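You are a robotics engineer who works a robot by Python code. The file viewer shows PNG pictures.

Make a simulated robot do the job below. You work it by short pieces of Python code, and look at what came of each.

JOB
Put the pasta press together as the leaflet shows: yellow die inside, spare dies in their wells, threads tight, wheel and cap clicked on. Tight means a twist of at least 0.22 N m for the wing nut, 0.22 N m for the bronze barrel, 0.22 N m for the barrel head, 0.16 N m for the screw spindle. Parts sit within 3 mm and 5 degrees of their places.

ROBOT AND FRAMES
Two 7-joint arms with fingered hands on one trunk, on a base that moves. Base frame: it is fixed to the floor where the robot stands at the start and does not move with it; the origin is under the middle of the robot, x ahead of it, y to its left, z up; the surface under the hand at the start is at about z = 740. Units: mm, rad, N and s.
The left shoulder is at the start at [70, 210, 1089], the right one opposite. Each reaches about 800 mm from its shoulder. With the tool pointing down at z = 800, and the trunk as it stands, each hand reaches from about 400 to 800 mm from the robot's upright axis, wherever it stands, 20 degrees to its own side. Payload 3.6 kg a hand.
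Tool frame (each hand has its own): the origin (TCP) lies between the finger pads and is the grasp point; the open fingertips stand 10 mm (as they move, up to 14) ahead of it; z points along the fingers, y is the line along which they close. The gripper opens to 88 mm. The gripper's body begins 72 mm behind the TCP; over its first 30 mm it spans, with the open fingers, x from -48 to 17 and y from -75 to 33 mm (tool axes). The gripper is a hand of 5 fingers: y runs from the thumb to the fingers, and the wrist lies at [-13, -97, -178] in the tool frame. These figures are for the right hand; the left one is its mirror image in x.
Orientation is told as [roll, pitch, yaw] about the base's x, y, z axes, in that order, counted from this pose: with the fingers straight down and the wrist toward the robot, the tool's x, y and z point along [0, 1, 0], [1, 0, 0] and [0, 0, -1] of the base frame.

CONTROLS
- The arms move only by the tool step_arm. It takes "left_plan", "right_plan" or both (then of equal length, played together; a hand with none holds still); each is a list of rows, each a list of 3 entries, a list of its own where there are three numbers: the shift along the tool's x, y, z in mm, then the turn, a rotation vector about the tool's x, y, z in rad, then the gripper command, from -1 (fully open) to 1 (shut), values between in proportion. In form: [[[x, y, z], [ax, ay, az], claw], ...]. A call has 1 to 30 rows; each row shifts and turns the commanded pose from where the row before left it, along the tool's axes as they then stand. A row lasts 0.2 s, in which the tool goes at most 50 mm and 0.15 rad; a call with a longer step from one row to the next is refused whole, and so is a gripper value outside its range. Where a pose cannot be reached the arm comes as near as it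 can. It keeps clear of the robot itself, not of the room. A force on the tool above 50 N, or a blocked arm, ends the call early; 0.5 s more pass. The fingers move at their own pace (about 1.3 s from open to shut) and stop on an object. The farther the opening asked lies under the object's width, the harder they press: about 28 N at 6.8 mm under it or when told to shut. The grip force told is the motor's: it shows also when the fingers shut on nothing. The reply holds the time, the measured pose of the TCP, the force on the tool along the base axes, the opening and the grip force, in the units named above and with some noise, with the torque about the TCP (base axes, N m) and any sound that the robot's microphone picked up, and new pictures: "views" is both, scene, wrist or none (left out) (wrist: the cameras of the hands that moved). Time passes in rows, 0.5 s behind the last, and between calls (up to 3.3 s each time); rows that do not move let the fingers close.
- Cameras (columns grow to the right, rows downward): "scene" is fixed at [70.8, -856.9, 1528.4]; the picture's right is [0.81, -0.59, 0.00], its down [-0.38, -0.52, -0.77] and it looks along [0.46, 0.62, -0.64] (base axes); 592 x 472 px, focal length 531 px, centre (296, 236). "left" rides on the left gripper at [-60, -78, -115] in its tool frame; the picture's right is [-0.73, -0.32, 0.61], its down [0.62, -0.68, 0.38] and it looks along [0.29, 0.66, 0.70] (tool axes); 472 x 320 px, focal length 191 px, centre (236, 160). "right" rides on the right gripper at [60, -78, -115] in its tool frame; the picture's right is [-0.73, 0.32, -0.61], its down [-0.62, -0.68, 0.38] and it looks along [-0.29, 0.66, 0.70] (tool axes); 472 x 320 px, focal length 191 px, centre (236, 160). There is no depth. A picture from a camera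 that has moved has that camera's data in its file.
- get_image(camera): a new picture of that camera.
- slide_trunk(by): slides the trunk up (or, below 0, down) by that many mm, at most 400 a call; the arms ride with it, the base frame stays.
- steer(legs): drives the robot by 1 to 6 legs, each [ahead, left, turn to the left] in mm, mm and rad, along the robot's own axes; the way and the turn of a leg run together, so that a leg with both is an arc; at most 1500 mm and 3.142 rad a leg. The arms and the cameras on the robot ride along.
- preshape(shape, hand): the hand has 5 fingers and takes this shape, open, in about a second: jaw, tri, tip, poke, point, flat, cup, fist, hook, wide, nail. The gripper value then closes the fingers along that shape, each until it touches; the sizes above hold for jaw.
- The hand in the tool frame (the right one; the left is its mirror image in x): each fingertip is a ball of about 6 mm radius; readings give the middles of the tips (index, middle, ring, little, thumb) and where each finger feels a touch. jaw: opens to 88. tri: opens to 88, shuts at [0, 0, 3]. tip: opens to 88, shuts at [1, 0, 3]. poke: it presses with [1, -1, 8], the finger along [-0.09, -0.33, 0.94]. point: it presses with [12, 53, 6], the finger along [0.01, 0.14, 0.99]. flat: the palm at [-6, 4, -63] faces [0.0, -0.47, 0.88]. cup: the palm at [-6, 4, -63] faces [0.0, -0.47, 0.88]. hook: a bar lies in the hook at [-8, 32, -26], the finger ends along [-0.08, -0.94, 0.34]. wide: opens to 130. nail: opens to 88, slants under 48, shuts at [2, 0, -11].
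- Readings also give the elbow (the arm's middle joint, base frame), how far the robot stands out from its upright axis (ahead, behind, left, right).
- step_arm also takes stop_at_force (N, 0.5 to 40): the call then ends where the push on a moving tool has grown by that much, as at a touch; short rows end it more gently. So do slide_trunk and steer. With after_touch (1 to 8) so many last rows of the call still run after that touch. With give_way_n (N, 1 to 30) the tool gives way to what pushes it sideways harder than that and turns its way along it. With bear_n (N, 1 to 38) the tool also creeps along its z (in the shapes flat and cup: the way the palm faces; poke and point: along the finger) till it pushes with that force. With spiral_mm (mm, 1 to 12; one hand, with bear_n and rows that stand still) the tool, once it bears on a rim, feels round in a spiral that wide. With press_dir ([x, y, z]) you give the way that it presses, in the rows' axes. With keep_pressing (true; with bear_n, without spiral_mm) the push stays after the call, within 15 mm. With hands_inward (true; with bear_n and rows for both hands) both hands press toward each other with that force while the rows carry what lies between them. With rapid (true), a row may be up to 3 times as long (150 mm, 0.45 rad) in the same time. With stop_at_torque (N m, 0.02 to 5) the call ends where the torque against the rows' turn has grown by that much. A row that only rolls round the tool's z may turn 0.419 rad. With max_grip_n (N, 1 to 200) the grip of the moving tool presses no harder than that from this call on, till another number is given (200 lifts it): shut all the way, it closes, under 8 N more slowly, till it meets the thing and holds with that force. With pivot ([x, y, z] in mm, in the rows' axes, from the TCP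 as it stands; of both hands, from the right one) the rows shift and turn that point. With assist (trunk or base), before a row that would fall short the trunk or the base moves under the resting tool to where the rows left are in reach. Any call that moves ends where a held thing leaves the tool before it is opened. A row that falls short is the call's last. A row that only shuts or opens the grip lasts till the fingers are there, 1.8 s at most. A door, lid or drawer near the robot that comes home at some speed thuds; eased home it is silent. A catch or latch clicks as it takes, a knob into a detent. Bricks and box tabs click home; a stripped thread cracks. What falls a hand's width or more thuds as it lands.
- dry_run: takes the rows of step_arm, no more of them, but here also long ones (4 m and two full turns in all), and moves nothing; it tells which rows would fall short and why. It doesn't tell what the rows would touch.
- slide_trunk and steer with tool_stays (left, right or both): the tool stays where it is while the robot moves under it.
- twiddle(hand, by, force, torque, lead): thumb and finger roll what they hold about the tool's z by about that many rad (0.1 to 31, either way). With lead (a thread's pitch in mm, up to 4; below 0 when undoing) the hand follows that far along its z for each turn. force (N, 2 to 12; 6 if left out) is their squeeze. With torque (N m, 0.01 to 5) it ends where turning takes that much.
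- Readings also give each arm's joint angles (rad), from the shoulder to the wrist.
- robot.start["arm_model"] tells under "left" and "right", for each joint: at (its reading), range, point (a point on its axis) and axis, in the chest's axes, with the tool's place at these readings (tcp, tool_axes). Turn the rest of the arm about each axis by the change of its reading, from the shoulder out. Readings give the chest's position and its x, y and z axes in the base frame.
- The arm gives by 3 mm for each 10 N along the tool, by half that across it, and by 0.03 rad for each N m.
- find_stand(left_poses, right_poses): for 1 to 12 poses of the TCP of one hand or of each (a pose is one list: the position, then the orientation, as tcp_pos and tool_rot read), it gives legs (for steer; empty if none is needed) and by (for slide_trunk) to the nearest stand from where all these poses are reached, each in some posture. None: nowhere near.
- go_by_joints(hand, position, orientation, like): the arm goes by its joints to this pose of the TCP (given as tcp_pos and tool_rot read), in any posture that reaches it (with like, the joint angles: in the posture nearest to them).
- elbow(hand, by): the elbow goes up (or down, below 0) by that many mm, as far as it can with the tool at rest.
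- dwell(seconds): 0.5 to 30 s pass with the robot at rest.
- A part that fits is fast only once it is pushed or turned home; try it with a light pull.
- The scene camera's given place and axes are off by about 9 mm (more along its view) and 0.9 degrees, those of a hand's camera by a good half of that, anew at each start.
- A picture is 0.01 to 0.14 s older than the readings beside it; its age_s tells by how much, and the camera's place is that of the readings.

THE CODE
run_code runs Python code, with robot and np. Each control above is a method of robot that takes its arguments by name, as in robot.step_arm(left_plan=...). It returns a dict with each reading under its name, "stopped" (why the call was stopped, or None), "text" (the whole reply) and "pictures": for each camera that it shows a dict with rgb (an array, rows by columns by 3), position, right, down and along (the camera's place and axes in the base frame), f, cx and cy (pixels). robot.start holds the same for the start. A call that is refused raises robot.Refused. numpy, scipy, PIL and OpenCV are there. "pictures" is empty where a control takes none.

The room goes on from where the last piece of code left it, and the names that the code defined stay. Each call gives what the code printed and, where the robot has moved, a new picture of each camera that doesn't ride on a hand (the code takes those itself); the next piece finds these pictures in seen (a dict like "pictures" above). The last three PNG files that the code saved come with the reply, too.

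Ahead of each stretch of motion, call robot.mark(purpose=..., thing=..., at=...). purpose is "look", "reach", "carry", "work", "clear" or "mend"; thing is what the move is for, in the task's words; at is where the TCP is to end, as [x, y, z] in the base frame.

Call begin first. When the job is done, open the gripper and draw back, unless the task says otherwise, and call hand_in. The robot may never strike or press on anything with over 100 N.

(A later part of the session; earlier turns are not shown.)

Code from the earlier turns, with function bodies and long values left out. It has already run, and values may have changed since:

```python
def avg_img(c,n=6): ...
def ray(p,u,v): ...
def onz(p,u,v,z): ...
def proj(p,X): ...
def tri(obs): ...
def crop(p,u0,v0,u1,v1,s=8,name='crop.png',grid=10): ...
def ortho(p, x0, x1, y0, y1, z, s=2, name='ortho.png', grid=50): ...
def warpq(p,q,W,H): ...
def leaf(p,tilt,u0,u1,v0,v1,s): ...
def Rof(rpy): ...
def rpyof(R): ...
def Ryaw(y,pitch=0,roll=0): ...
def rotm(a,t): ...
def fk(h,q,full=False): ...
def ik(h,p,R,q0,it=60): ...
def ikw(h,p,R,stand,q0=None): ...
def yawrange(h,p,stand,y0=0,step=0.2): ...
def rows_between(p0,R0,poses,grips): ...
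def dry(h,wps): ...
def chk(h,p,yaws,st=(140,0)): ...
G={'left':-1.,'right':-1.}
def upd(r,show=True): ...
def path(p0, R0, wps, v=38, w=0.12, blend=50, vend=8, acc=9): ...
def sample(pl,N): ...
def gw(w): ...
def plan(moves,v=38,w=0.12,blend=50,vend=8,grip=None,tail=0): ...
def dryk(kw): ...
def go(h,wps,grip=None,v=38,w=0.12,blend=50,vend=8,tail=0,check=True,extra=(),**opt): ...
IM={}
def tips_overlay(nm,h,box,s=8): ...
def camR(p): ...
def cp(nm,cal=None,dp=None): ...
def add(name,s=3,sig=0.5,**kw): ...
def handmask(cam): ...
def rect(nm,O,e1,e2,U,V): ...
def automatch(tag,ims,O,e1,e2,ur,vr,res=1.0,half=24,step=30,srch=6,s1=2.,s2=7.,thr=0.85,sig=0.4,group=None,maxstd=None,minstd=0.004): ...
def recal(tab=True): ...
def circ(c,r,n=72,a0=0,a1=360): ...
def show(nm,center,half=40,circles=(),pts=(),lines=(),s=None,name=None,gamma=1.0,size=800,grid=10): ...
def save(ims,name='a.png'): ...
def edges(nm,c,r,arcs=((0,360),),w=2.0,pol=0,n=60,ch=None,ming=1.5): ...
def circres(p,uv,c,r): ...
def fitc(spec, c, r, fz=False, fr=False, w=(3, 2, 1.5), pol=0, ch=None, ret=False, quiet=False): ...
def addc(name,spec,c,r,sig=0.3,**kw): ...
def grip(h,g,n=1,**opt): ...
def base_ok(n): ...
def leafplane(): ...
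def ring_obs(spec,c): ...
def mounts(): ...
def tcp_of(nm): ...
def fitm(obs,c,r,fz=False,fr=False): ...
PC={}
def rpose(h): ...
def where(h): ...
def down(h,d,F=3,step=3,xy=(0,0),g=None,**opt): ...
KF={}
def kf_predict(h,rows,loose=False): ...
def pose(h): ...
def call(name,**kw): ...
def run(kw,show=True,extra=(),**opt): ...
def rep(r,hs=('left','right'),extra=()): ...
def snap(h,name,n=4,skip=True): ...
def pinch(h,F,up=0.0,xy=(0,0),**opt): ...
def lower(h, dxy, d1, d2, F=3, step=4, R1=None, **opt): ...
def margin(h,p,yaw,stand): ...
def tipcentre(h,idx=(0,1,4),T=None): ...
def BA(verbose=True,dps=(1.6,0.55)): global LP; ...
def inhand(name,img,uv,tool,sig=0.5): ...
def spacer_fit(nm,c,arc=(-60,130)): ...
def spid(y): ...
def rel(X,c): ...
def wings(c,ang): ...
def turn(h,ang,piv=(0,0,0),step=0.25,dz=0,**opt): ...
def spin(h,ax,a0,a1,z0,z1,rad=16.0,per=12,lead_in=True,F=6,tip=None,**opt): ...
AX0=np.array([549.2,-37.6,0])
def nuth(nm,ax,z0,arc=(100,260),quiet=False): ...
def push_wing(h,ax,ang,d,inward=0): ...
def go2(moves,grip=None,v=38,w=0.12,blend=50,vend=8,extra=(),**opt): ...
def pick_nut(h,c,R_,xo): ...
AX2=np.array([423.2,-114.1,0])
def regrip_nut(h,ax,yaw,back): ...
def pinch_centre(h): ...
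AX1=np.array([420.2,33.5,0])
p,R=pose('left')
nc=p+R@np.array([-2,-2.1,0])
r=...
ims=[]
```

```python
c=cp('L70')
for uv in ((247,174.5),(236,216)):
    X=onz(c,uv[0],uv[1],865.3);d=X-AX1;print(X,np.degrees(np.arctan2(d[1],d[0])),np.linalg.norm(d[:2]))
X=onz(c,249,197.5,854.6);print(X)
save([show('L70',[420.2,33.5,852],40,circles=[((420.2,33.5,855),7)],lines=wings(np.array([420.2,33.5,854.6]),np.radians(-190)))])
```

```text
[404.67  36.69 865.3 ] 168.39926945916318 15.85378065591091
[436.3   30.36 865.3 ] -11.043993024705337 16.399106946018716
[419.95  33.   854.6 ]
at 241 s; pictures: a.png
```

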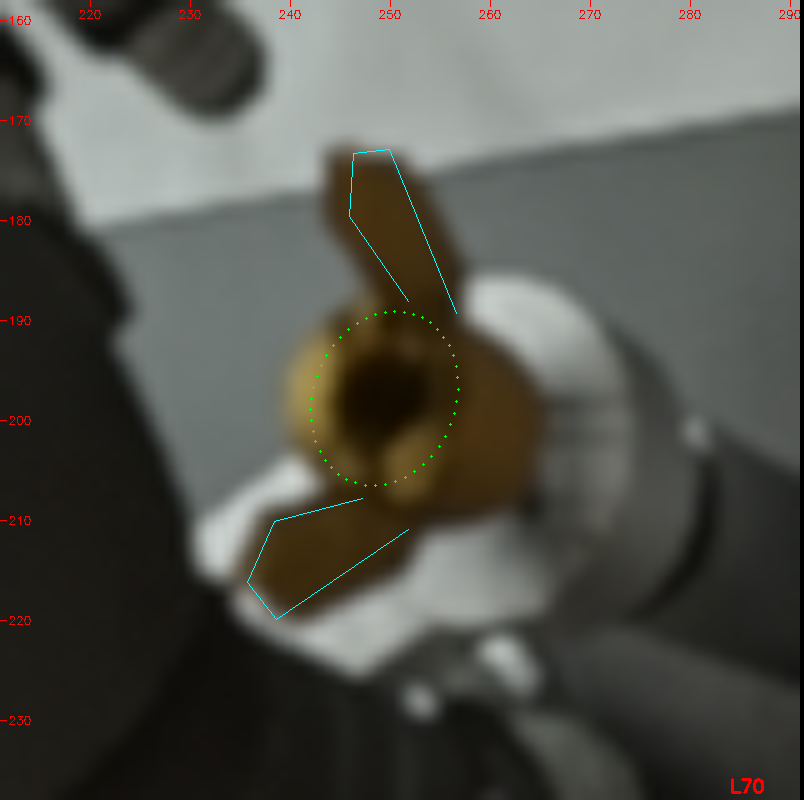

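```python
AX1=np.array([420.1,33.3,0])
r=spin('left',AX1,-138,-138-23-720,858.5,855.6,rad=16.0,F=0,tip=(-0.4,36.5,3))
print(r['left_touch'],r['left_wrist_force'])
snap('left','L71')
save([show('L71',[420.2,33.5,852],40,circles=[((420.2,33.5,852),7)],lines=wings(np.array([420.2,33.5,852]),np.radians(-190)))])
```

```text
rows 27 t 247.1 stopped: None
  left [436.1, 43.8, 857.6] [-0.002, -0.001, -2.599] F [0.6, -1.0, 1.2] T [-0.02, 0.02, 0.08] w 63.4 gf 0.1
   left_fingertips : [[0.4, 39.3, 2.9], [6.5, -2.5, -39.8], [21.0, -5.5, -46.8], [31.3, -6.6, -51.8], [-0.9, -36.9, 1.7]]
   left_touch : [[-0.5, 37.1, -3.5], None, None, None, None]
   left joints allow a turn about the tool's z of : [1.571, -1.222]
  finger az -153 r 19.6 z 855.3  torque about axis 0.057
[[-0.5, 37.1, -3.5], None, None, None, None] [0.6, -1.0, 1.2]
at 247 s; pictures: scene, a.png
```

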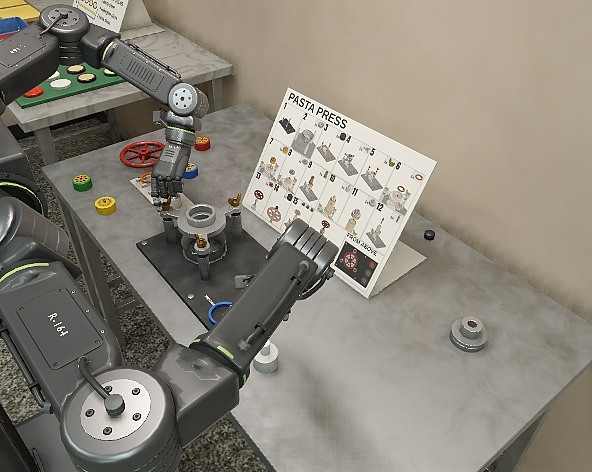

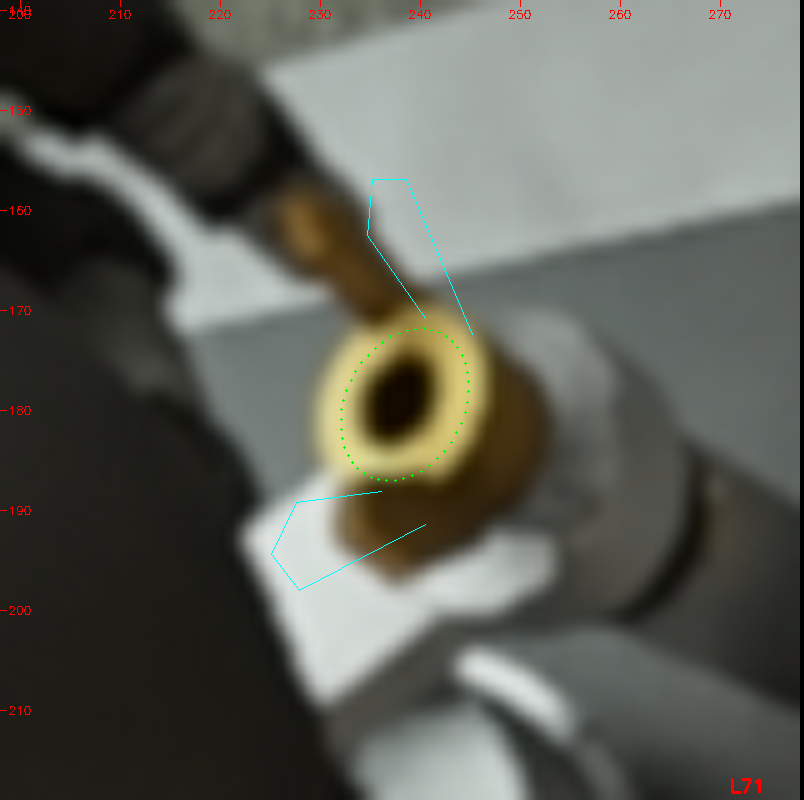

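```python
r=spin('left',AX1,-152,-152-450,857.2,855.4,rad=13.8,F=0,tip=(-0.4,36.5,3))
print(r['left_touch'],r['left_wrist_force'])
snap('left','L72')
save([show('L72',[420.2,33.5,852],40,circles=[((420.2,33.5,850.5),7)],lines=wings(np.array([420.2,33.5,850.5]),np.radians(-152-450-32)))])
```

```text
rows 17 t 251.2 stopped: None
  left [443.5, 63.4, 858.7] [-0.002, -0.001, -2.601] F [-1.1, -1.7, 0.5] T [0.0, 0.02, 0.02] w 63.1 gf 0.0
   left_fingertips : [[-1.6, 41.1, 2.6], [6.5, -2.5, -39.8], [21.0, -5.5, -46.8], [31.3, -6.6, -51.8], [-0.9, -36.9, 1.7]]
   left_touch : [[-0.5, 37.0, 3.0], None, None, None, None]
   left joints allow a turn about the tool's z of : [1.571, -1.222]
  finger az 136 r 16.3 z 856.0  torque about axis 0.013
[[-0.5, 37.0, 3.0], None, None, None, None] [-1.1, -1.7, 0.5]
at 251 s; pictures: scene, a.png
```

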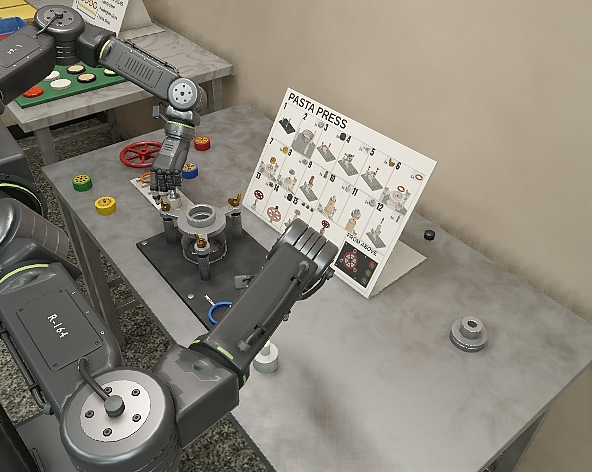

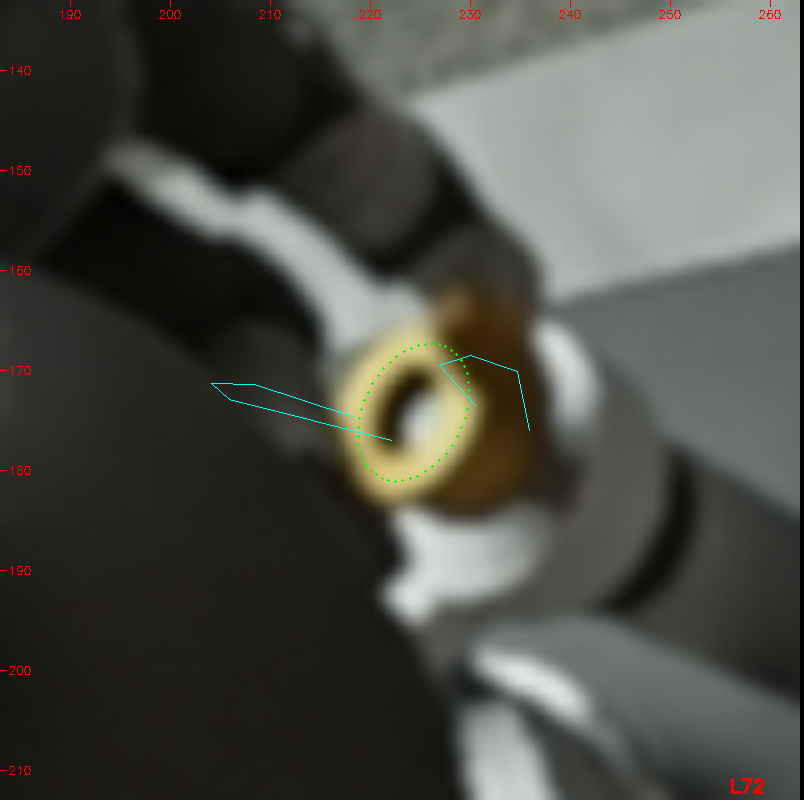

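```python
r=spin('left',AX1,118,118-300,855.4,854.3,rad=14.2,lead_in=False,F=0,tip=(-0.4,36.5,3))
print(r['left_touch'],r['left_wrist_force'])
if np.linalg.norm(r['left_wrist_force'])<6:
    r=spin('left',AX1,118-300,118-300-450,854.3,853.0,rad=14.6,lead_in=False,F=11,tip=(-0.4,36.5,3))
    print(r['left_touch'],r['left_wrist_force'])
snap('left','L73')
p,R=pose('left');f=p+R@np.array(r['left_fingertips'][0])-AX1;az=np.degrees(np.arctan2(f[1],f[0]))
save([show('L73',[420.2,33.5,852],40,circles=[((420.2,33.5,848.5),7)],lines=wings(np.array([420.2,33.5,848.5]),np.radians(az-30)))])
```

```text
rows 10 t 254.6 stopped: None
  left [440.8, 49.9, 857.3] [0.0, 0.0, -2.587] F [5.0, -7.6, 0.2] T [0.04, 0.04, 0.32] w 63.0 gf 0.0
   left_fingertips : [[3.6, 39.5, 2.9], [6.5, -2.5, -39.8], [21.0, -5.5, -46.8], [31.3, -6.6, -51.8], [-0.9, -36.9, 1.7]]
   left_touch : [[1.8, 41.2, -3.3], None, None, None, None]
   left joints allow a turn about the tool's z of : [1.571, -1.222]
  finger az -148 r 12.9 z 854.8  torque about axis 0.077
[[1.8, 41.2, -3.3], None, None, None, None] [5.0, -7.6, 0.2]
at 255 s; pictures: scene, a.png
```

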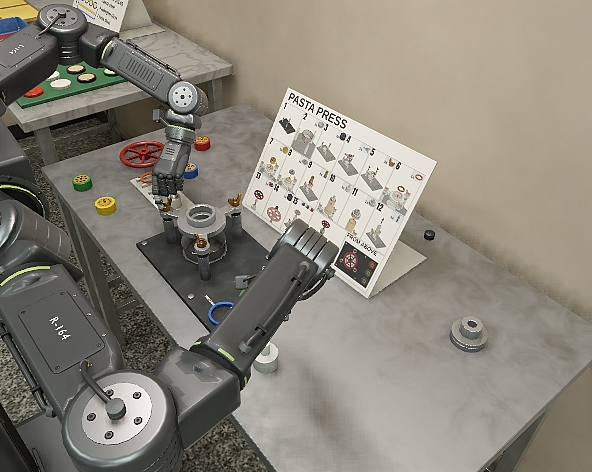

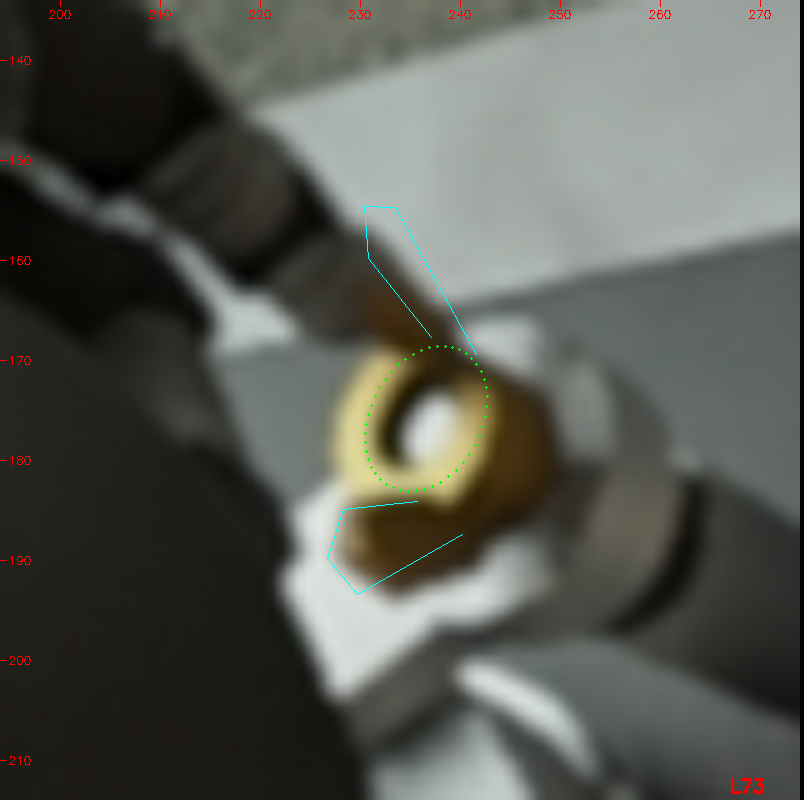

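```python
h='left'
p,R=pose(h)
r=run({h+'_plan':[[list(R.T@np.array([1.0,-5.5,0.5])),[0,0,0],G[h]]]*2});KF.pop(h);PC.clear()
R_=Ryaw(np.radians(-170+41));tgt=AX1+[0,0,850.5]-R_@np.array([-0.7,-1.0,0])
go(h,[(tgt,R_)],grip=(gw(36),0.3),v=10,vend=3,extra=('fingertips',))
where(h)
snap('left','L74')
save([show('L74',[420.2,33.5,852],40,circles=[((420.1,33.3,848.7),7)],lines=wings(np.array([420.1,33.3,848.7]),np.radians(-170)))])
```

```text
rows 2 t 255.6 stopped: None
  left [440.7, 41.7, 857.8] [-0.002, -0.002, -2.597] F [0.7, -2.3, -0.4] T [0.07, -0.01, 0.08] w 60.6 gf 0.1
   left_touch : [[-5.7, 36.3, 0.7], None, None, None, None]
   left joints allow a turn about the tool's z of : [1.571, -1.222]
rows 4 t 257.1 stopped: None
  left [420.5, 33.0, 851.5] [-0.004, 0.001, -2.25] F [-0.2, 0.2, 0.1] T [0.02, -0.01, -0.01] w 36.4 gf 0.0
   left_fingertips : [[0.1, 22.4, 2.7], [6.5, -2.5, -39.8], [21.0, -5.5, -46.8], [31.3, -6.6, -51.8], [-0.6, -24.4, 2.0]]
   left joints allow a turn about the tool's z of : [2.094, -0.698]
  > left [420.53  32.55 851.1 ] [   -2.29     0.57 -2251.16]
at 257 s; pictures: scene, a.png
```

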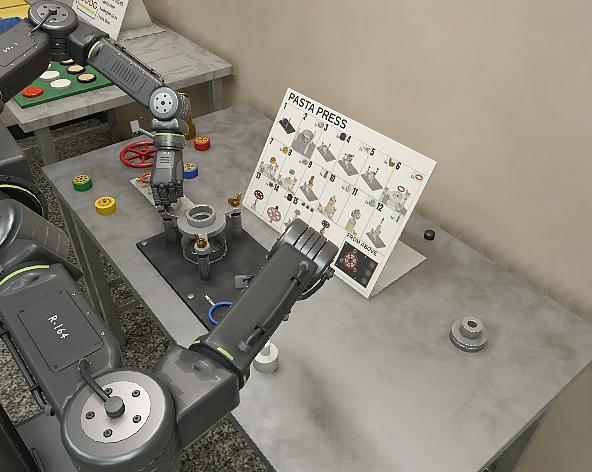

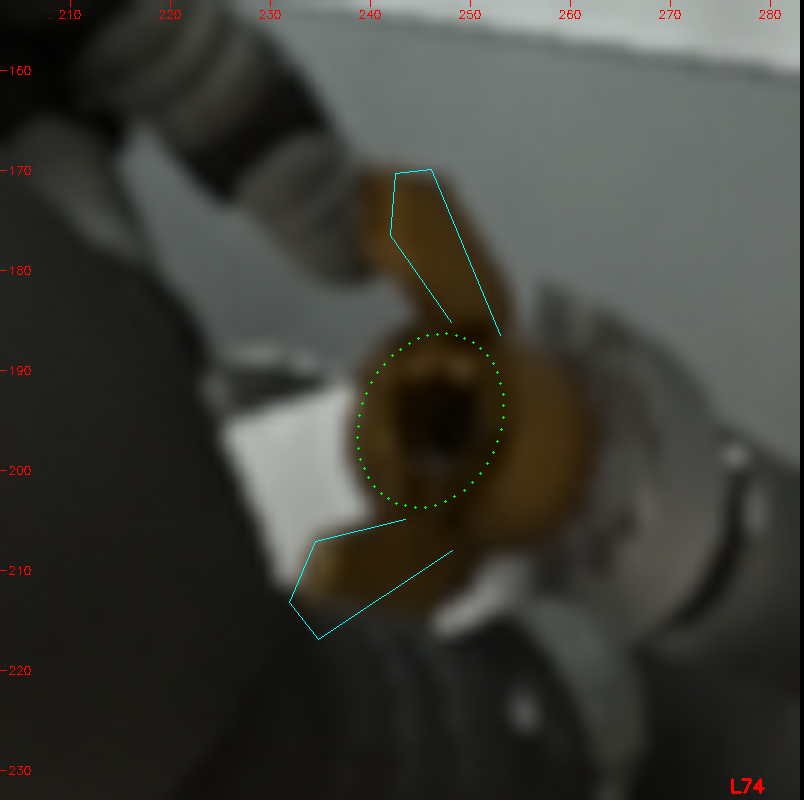

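```python
r=pinch('left',12,up=-0.6)
T0=np.mean([call('dwell',seconds=0.5)['left_ft_torque'][2]]);print('T0',T0)
r=turn('left',0.6,(-0.7,-1.0,0),0.04,stop_at_torque=0.27)
print(r['left_ft_torque'],r['left_wrist_force'],r['left_fingertips'],r.get('sound'))
snap('left','L75')
save([show('L75',[420.2,33.5,852],40,circles=[((420.1,33.3,848.7),7)],lines=wings(np.array([420.1,33.3,848.7]),np.radians(-170)))])
```

```text
rows 2 t 259.1 stopped: None
  left [420.7, 31.9, 850.8] [-0.004, 0.001, -2.25] F [0.4, -0.6, -0.2] T [-0.02, 0.0, 0.04] w 13.6 gf 5.7
   left_fingertips : [[-0.2, 11.1, 2.6], [7.3, -2.8, -44.9], [21.1, -5.7, -50.8], [30.0, -6.9, -55.8], [-0.8, -13.8, 1.7]]
   left_touch : [[-0.6, 7.8, 2.8], None, None, None, [0.3, -10.3, 2.1]]
   left joints allow a turn about the tool's z of : [2.094, -0.698]
T0 0.02
turn t 262.8 stopped: stopped in row 11 (left hand): the torque grew by the amount asked; the commanded pose is now the measured one
  left [418.7, 32.2, 849.6] [0.0, -0.004, -2.644] F [-0.3, 3.8, -0.6] T [-0.02, -0.02, -0.02] w 12.5 gf 12.1
   left_touch : [[-2.0, 6.6, 3.1], None, None, None, [0.9, -11.1, 2.1]]
   left joints allow a turn about the tool's z of : [1.745, -1.222]
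[-0.02, -0.02, -0.02] [-0.3, 3.8, -0.6] [[-1.1, 9.3, 3.5], [7.2, -2.5, -49.4], [21.6, -3.8, -55.1], [31.1, -5.2, -58.1], [0.8, -13.9, 2.3]] None
at 263 s; pictures: scene, a.png
```

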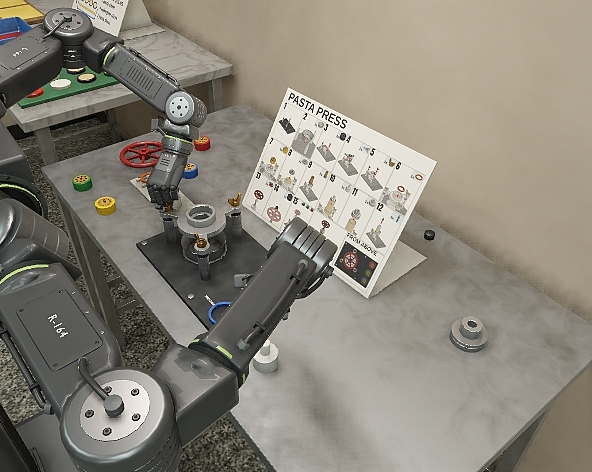

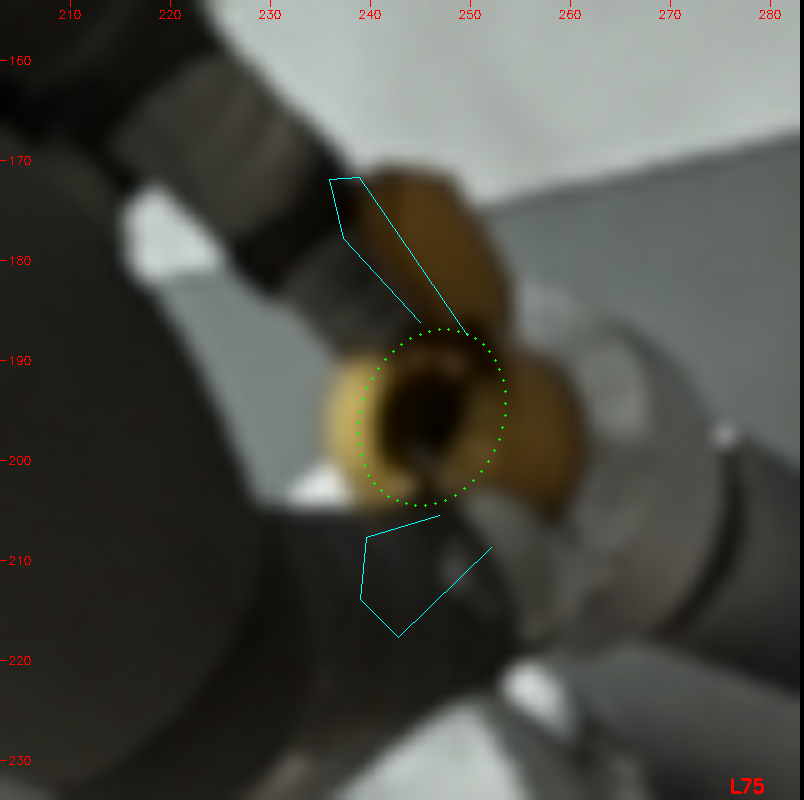

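```python
p,R=pose('left');d=R.T@np.array([0,0.8,0])
r=upd(robot.step_arm(left_plan=[[[d[0]/2,d[1]/2,0],[0,0,0.045],1]]*2+[[[0,0,0],[0,0,0],1]]*2,pivot=[-0.7,-1.0,0]));kf_predict('left',[],True);rep(r,['left'],('fingertips',))
print(r['left_ft_torque'],r.get('left_mean force'))
```

```text
t 263.8 stopped: None
  left [419.2, 31.7, 849.4] [0.002, -0.004, -2.731] F [-0.1, 0.7, 2.3] T [0.0, 0.0, 0.01] w 13.1 gf 5.0
   left_mean force : [-0.18, 0.95, 1.37]
   left_fingertips : [[-1.3, 9.4, 2.2], [7.2, -2.5, -49.4], [21.6, -3.8, -55.1], [31.1, -5.2, -58.1], [-1.2, -14.0, 2.2]]
   left_touch : [[-2.0, 6.9, 3.3], None, None, None, [-1.0, -11.3, 2.0]]
   left joints allow a turn about the tool's z of : [1.571, -1.222]
[0.0, 0.0, 0.01] [-0.18, 0.95, 1.37]
at 264 s; pictures: scene
```

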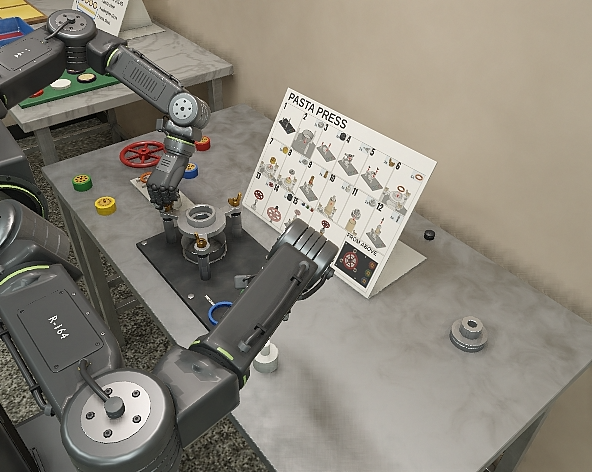

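```python
print(r['text'])
snap('left','L76')
save([show(k,[420.2,33.5,852],30,circles=[((420.1,33.3,848.7),7)],lines=wings(np.array([420.1,33.3,848.7]),np.radians(a)),gamma=0.7,size=600) for k,a in (('L74',-170),('L75',-190),('L76',-195))])
```

```text
t: 263.8
left_tcp_pos: [419.2, 31.7, 849.4]
left_tool_rot: [0.002, -0.004, -2.731]
left_wrist_force: [-0.1, 0.7, 2.3]
left_mean force: [-0.18, 0.95, 1.37]
left_ft_torque: [0.0, 0.0, 0.01]
left_gripper_width: 13.1
left_grasp_force: 5.0
left_shape: tip
left_fingertips: [[-1.3, 9.4, 2.2], [7.2, -2.5, -49.4], [21.6, -3.8, -55.1], [31.1, -5.2, -58.1], [-1.2, -14.0, 2.2]]
left_touch: [[-2.0, 6.9, 3.3], -, -, -, [-1.0, -11.3, 2.0]]
left_joint angles: [1.754, 0.539, -1.991, 1.791, 2.342, -1.267, -1.758]
left_elbow: [387.5, 305.7, 1124.5]
right_tcp_pos: [429.3, -370.1, 902.8]
right_tool_rot: [0.004, -0.001, 1.099]
right_wrist_force: [0.5, -0.3, -1.8]
right_mean force: [0.02, -0.03, 0.04]
right_ft_torque: [0.01, -0.03, 0.01]
right_gripper_width: 60.0
right_grasp_force: 0.1
right_shape: tip
right_fingertips: [[-0.2, 36.3, 4.2], [-6.8, -3.4, -39.9], [-21.4, -6.5, -47.4], [-31.3, -6.7, -53.5], [-0.3, -37.0, 1.8]]
right_joint angles: [2.098, 1.651, -2.087, 2.075, 1.97, -1.101, -0.761]
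right_elbow: [122.7, -558.4, 1075.3]
left joints allow a turn about the tool's z of: [1.571, -1.222]
trunk travel left (down, up): [-623.0, 317.0]
robot x, y, heading: [40.5, -39.2, -0.001]
stands out: [534.0, 267.0, 415.0, 583.0]
chest position: [44.1, -40.4, 1086.5]
chest axes: [[1.0, 0.0004, -0.0022], [-0.0004, 1.0, 0.0008], [0.0022, -0.0008, 1.0]]
at 264 s; pictures: a.png
```

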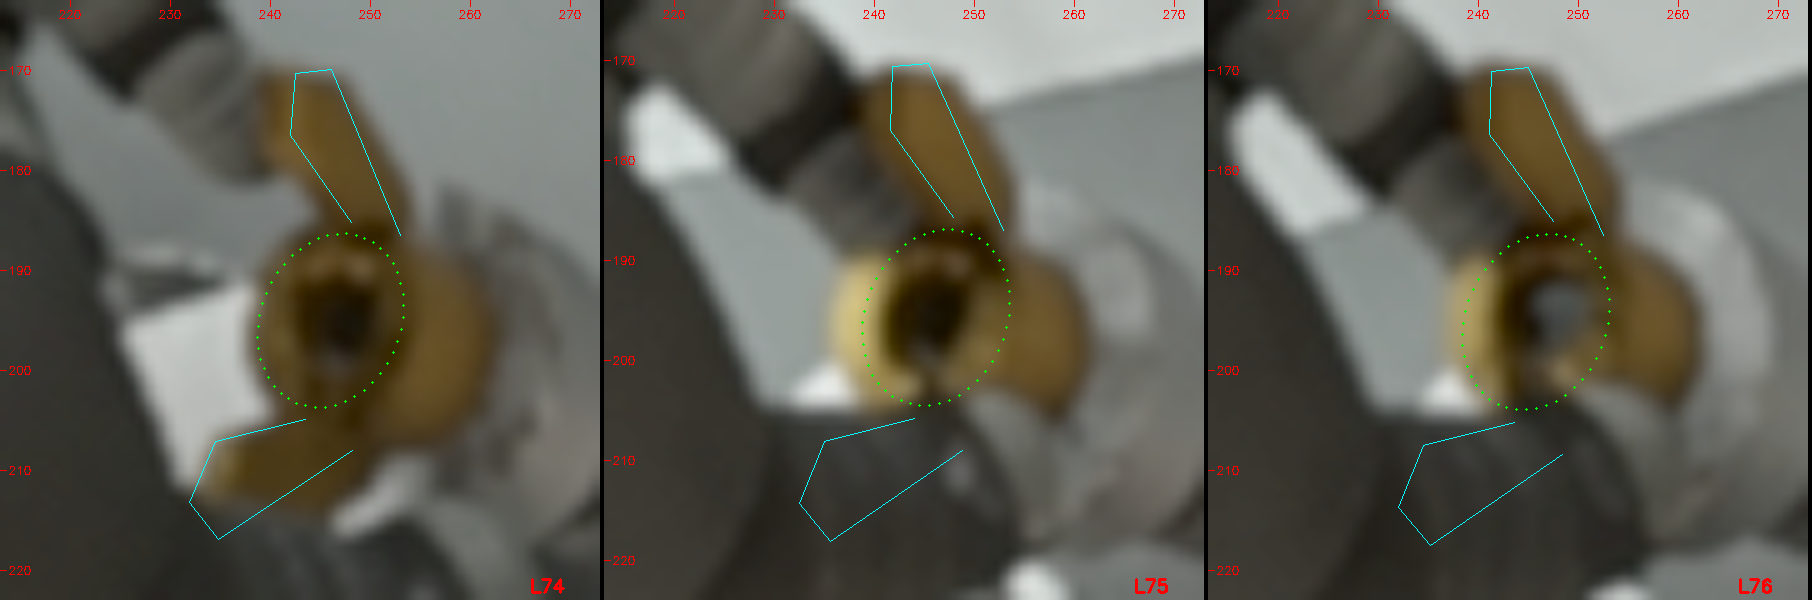

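```python
for k in IM:
    if k[0] in 'LR' and k[1:].isdigit() and int(k[1:])>=52 and 'tcp' in IM[k]:
        p,R=IM[k]['tcp'];print(k,p.round(1),round(float(np.arctan2(R[1,1],R[0,1])),2))
print(AX0,AX2)
```

```text
L52 [594.7 125.3 799.2] -0.47
R52 [ 430.4 -370.4  903.5] 1.1
L53 [594.4 125.3 751.9] -0.47
L54 [ 422.8 -113.7  880.7] 0.5
R54 [ 430.5 -370.6  903.5] 1.1
L55 [ 423.5 -115.4  853.6] -1.05
R55 [ 430.9 -370.7  903.3] 1.1
L56 [ 424.4 -115.7  861.3] -1.05
R56 [ 431.1 -370.8  903.2] 1.1
R57 [ 431.3 -370.9  903.1] 1.1
L57 [412.6 -98.4 858.2] -1.05
R58 [ 431.3 -370.8  903.2] 1.1
L58 [418.6 -82.7 855.8] -1.05
R59 [ 431.2 -370.7  903.1] 1.1
L59 [396.9 -72.9 856.5] -1.08
R60 [ 430.8 -371.1  903.4] 1.1
R61 [ 427.8 -371.   903.2] 1.1
L62 [ 425.5 -114.6  863.3] -0.55
L63 [ 425.3 -114.6  850. ] -1.1
R63 [ 429.4 -370.7  903.2] 1.1
L64 [343.6 125.2 795. ] -2.85
L65 [340.9 123.8 750.6] -2.85
L66 [421.8  32.2 880.8] -1.05
R66 [ 430.  -370.5  903.2] 1.1
L67 [423.8  32.6 856.7] -1.05
R67 [ 430.3 -370.4  903.3] 1.1
L68 [423.3  33.  855.5] -1.05
L69 [418.5  30.9 854.6] -2.59
L70 [418.7  31.  860.1] -2.59
L71 [436.1  45.  858.2] -2.6
L72 [444.4  64.5 858.5] -2.6
L73 [441.   50.2 857.6] -2.59
L74 [420.5  32.6 851.1] -2.25
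L75 [419.2  31.4 849.8] -2.64
L76 [419.4  31.5 849.4] -2.73
[549.2 -37.6   0. ] [ 423.2 -114.1    0. ]
at 264 s; pictures: none, as the robot has not moved
```

```python
ims=[]
for k,a in (('L62',AX2),('L63',AX2),('L76',AX1)):
    ims.append(show(k,a+[0,0,846],30,circles=[(a+[0,0,848.5],8),(a+[0,0,836.4],13),(a+[0,0,837.5],8)],gamma=0.7,size=640))
save(ims)
snap('scene','S76')
ims=[show('S76',a+[0,0,846],14,circles=[(a+[0,0,848.5],8),(a+[0,0,836.4],13)],lines=[(a+[0,0,836.4],a+[0,0,859.5])],gamma=0.8,size=560) for a in (AX0,AX2,AX1)]
save(ims,'b.png')
```

```text
at 264 s; pictures: a.png, b.png
```

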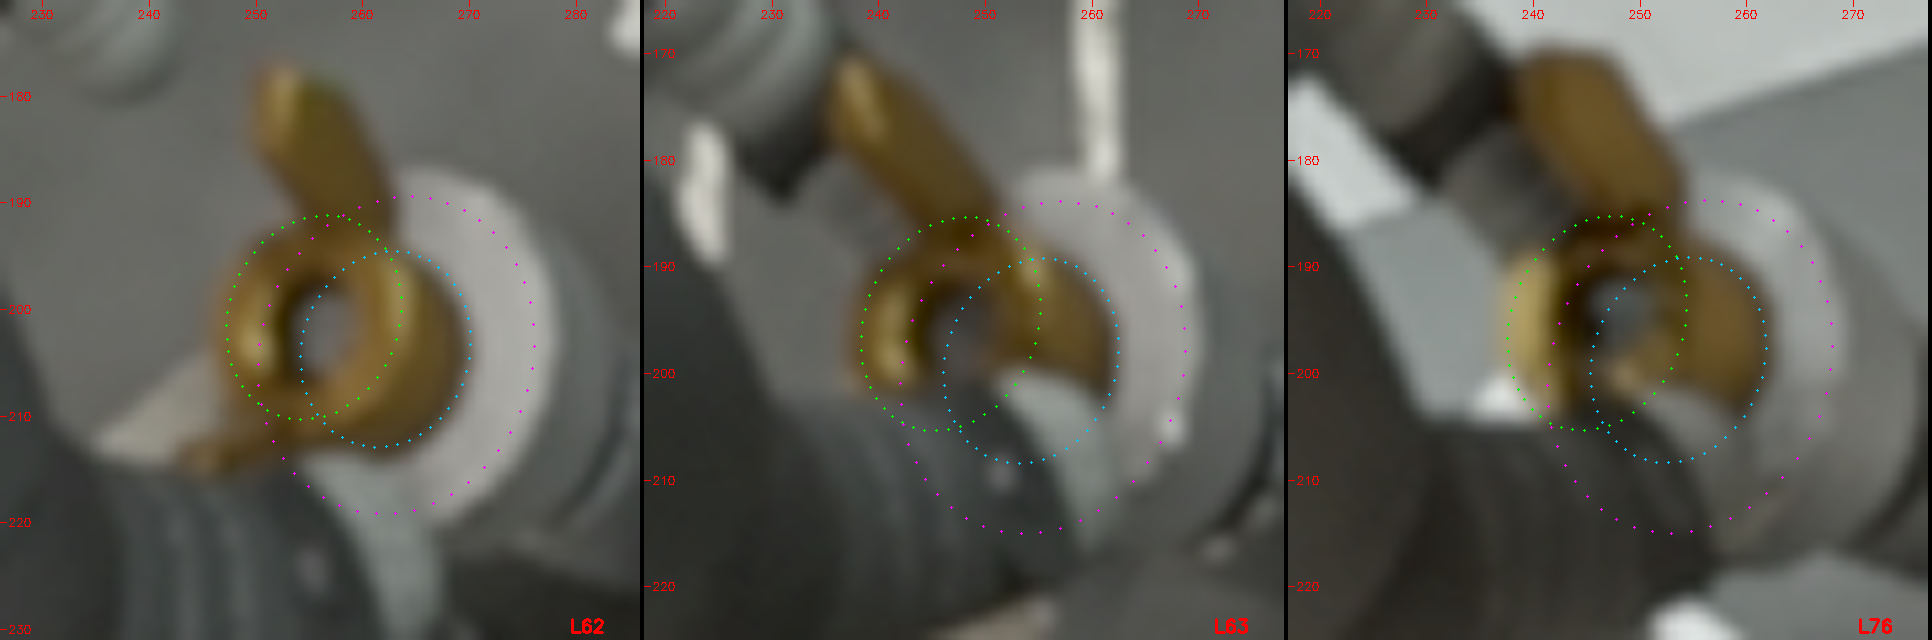

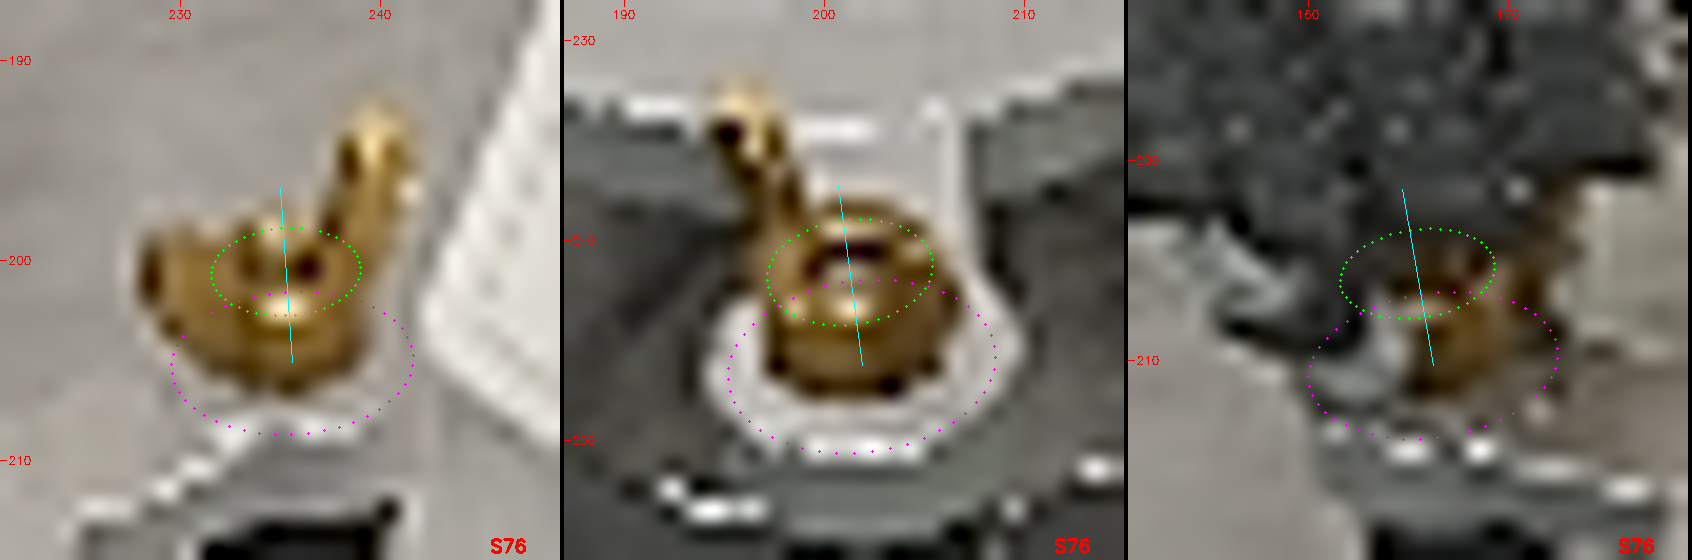

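```python
r=turn('left',1.3,(-1.2,-2.0,0),0.065,stop_at_torque=0.27)
print(r['text'][:600])
snap('left','L77')
p,R=pose('left');yaw=np.arctan2(R[1,1],R[0,1])
save([show('L77',AX1+[0,0,846],30,circles=[(AX1+[0,0,848.5],8),(AX1+[0,0,836.4],13)],lines=wings(AX1+[0,0,848.5],yaw-np.radians(39)),gamma=0.7,size=640)])
```

```text
turn t 266.1 stopped: stopped in row 8 (left hand): the torque grew by the amount asked; the commanded pose is now the measured one
  left [418.9, 31.3, 850.6] [0.008, -0.003, 3.111] F [1.2, 1.4, 1.9] T [-0.01, 0.01, 0.27] w 13.0 gf 12.3
   left_touch : [[-1.2, 9.6, 3.3], None, None, None, [-2.3, -12.0, -1.1]]
   left joints allow a turn about the tool's z of : [1.222, -1.571]
t: 266.1
left_tcp_pos: [418.9, 31.3, 850.6]
left_tool_rot: [0.008, -0.003, 3.111]
left_wrist_force: [1.2, 1.4, 1.9]
left_ft_torque: [-0.01, 0.01, 0.27]
left_gripper_width: 13.0
left_grasp_force: 12.3
left_shape: tip
left_fingertips: [[0.0, 11.1, 3.6], [7.2, -2.5, -49.4], [21.6, -3.8, -55.1], [31.1, -5.2, -58.1], [-4.7, -13.1, 1.8]]
left_touch: [[-1.2, 9.6, 3.3], -, -, -, [-2.3, -12.0, -1.1]]
left_joint angles: [1.868, 0.353, -2.143, 1.717, 2.419, -1.386, -2.162]
left_elbow: [398.0, 252.2, 1156.8]
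right_tcp_pos: [429.3, -369.7, 902.9]
right_tool_rot: [0.004, -0.001, 1.099]
right_wrist_force: [0
at 266 s; pictures: scene, a.png
```

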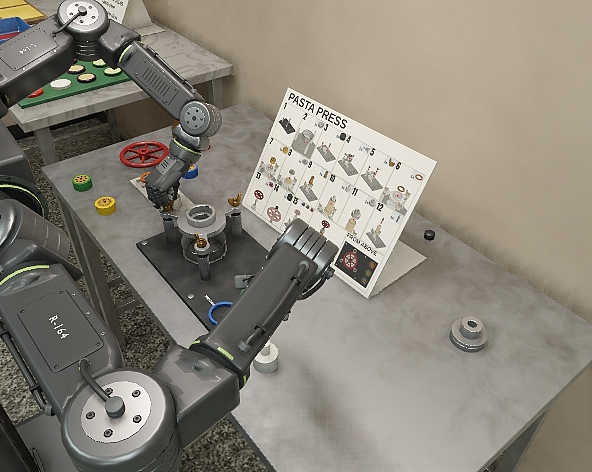

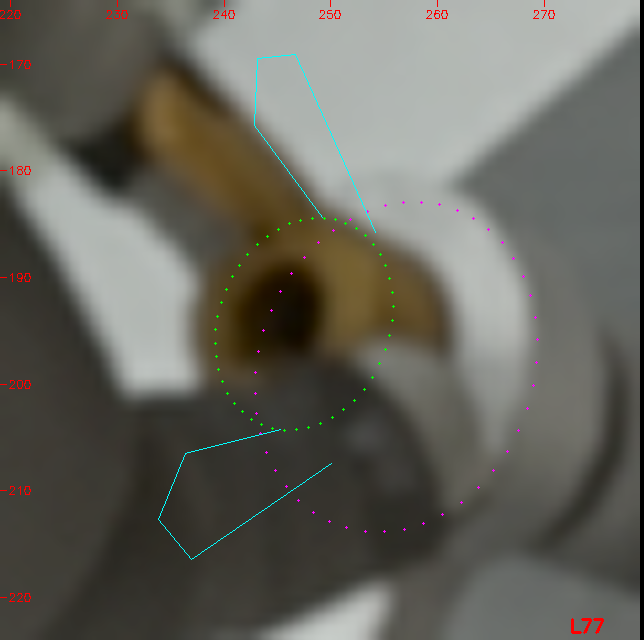

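```python
r=upd(robot.step_arm(left_plan=[[[0,0,0],[0,0,0.03],1]]+[[[0,0,0],[0,0,0],1]]*2,pivot=[-1.2,-2.0,0]));kf_predict('left',[],True);rep(r,['left'],('fingertips',))
snap('left','L78')
p,R=pose('left');yaw=np.arctan2(R[1,1],R[0,1])
save([show(k,AX1+[0,0,846],30,circles=[(AX1+[0,0,848.5],8),(AX1+[0,0,836.4],13)],lines=wings(AX1+[0,0,848.5],np.radians(-196)),gamma=0.7,size=640) for k in ('L77','L78')])
```

```text
t 266.7 stopped: None
  left [419.2, 31.4, 850.7] [0.007, -0.006, 3.083] F [0.2, 1.7, 0.1] T [-0.02, 0.01, 0.37] w 13.2 gf 11.5
   left_mean force : [-0.16, 2.0, -0.1]
   left_fingertips : [[-0.7, 10.2, 2.6], [7.2, -2.5, -49.4], [21.6, -3.8, -55.1], [31.1, -5.2, -58.1], [-4.9, -12.6, 2.0]]
   left_touch : [[-3.1, 18.3, -9.9], None, None, None, [-2.1, -12.7, -2.7]]
   left joints allow a turn about the tool's z of : [1.047, -1.745]
at 267 s; pictures: scene, a.png
```

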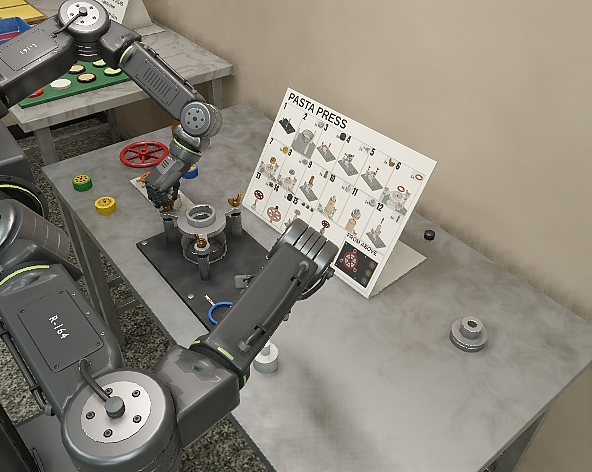

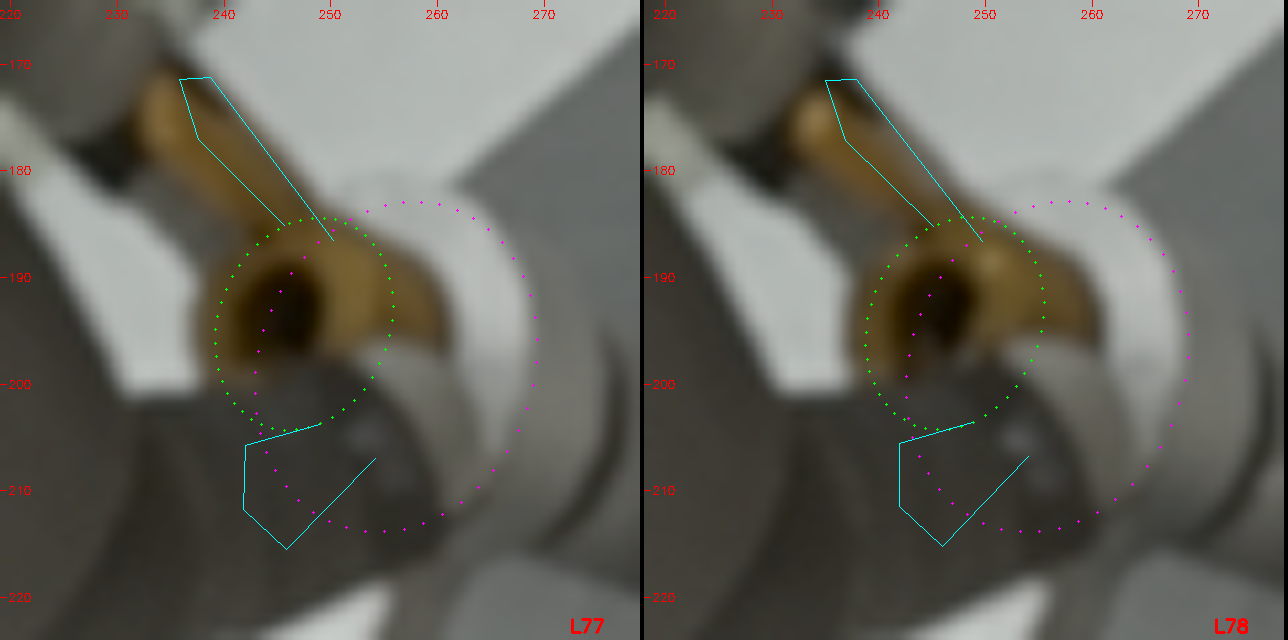

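```python
for k in IM:
    if 'tcp' in IM[k]:
        c=cp(k);out=[]
        for nm,X in (('gask',(488,285,752)),('sieve',(490,220,752)),('ydie',(352,243,765))):
            X=np.array(X,float);uv=proj(c,X);d=(X-c['position'])@c['along']
            if d>0 and 10<uv[0]<462 and 10<uv[1]<310: out.append((nm,uv.round().astype(int).tolist(),int(np.linalg.norm(X-c['position']))))
        if out:print(k,out)
```

```text
L0 [('gask', [283, 267], 414), ('sieve', [312, 249], 394)]
L1 [('gask', [300, 307], 408), ('sieve', [335, 289], 386)]
L16 [('gask', [275, 202], 347), ('sieve', [273, 168], 370), ('ydie', [358, 158], 316)]
R20 [('gask', [111, 15], 414), ('sieve', [112, 46], 362)]
R21 [('sieve', [121, 17], 339)]
R24 [('gask', [248, 78], 530), ('sieve', [246, 93], 476), ('ydie', [201, 42], 470)]
R25 [('gask', [264, 62], 508), ('sieve', [263, 77], 452), ('ydie', [216, 18], 446)]
R29 [('gask', [185, 48], 435), ('sieve', [186, 73], 385), ('ydie', [95, 10], 380)]
R30 [('gask', [189, 36], 421), ('sieve', [191, 61], 369)]
R31 [('gask', [189, 35], 422), ('sieve', [192, 61], 370)]
L36 [('gask', [267, 227], 347), ('sieve', [265, 191], 362), ('ydie', [350, 189], 303)]
R37 [('gask', [277, 135], 474), ('sieve', [263, 141], 419), ('ydie', [244, 83], 466)]
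L37 [('gask', [267, 227], 347), ('sieve', [265, 190], 363), ('ydie', [350, 188], 303)]
R38 [('gask', [286, 129], 464), ('sieve', [272, 134], 407), ('ydie', [252, 75], 457)]
L38 [('gask', [266, 227], 348), ('sieve', [265, 190], 363), ('ydie', [349, 188], 303)]
L40 [('gask', [266, 226], 348), ('sieve', [265, 190], 364), ('ydie', [349, 188], 303)]
R43 [('sieve', [92, 28], 348)]
R44 [('sieve', [107, 12], 380)]
R45 [('sieve', [108, 10], 380)]
R46 [('sieve', [111, 24], 357)]
R47 [('sieve', [117, 22], 368)]
R48 [('sieve', [119, 23], 368)]
R49 [('sieve', [118, 24], 368)]
R50 [('sieve', [112, 25], 359)]
R51 [('gask', [103, 23], 432), ('sieve', [106, 54], 382)]
R52 [('sieve', [210, 12], 695)]
L54 [('gask', [148, 200], 555), ('sieve', [163, 196], 499), ('ydie', [136, 260], 502)]
R54 [('sieve', [210, 12], 695)]
R55 [('sieve', [210, 12], 695)]
R56 [('sieve', [210, 12], 695)]
R57 [('sieve', [210, 12], 695)]
R58 [('sieve', [210, 12], 695)]
R59 [('sieve', [210, 12], 695)]
R60 [('sieve', [210, 12], 695)]
R61 [('sieve', [211, 13], 696)]
R63 [('sieve', [210, 13], 695)]
L64 [('ydie', [437, 158], 162)]
L65 [('ydie', [461, 121], 121)]
R66 [('sieve', [210, 12], 695)]
R67 [('sieve', [210, 12], 695)]
L77 [('ydie', [418, 42], 296)]
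L78 [('ydie', [411, 43], 298)]
at 267 s; pictures: none, as the robot has not moved
```

```python
save([show(k,(489,252,750),45,gamma=0.8,size=640) for k in ('L16','L36','R29')],'a.png')
save([show(k,(489,252,750),30,gamma=0.8,size=640) for k in ('R24','R37','S1')],'b.png')
save([show(k,(352,243,760),40,gamma=0.8,size=640) for k in ('L64','L16','L36')],'c.png')
```

```text
at 267 s; pictures: a.png, b.png, c.png
```

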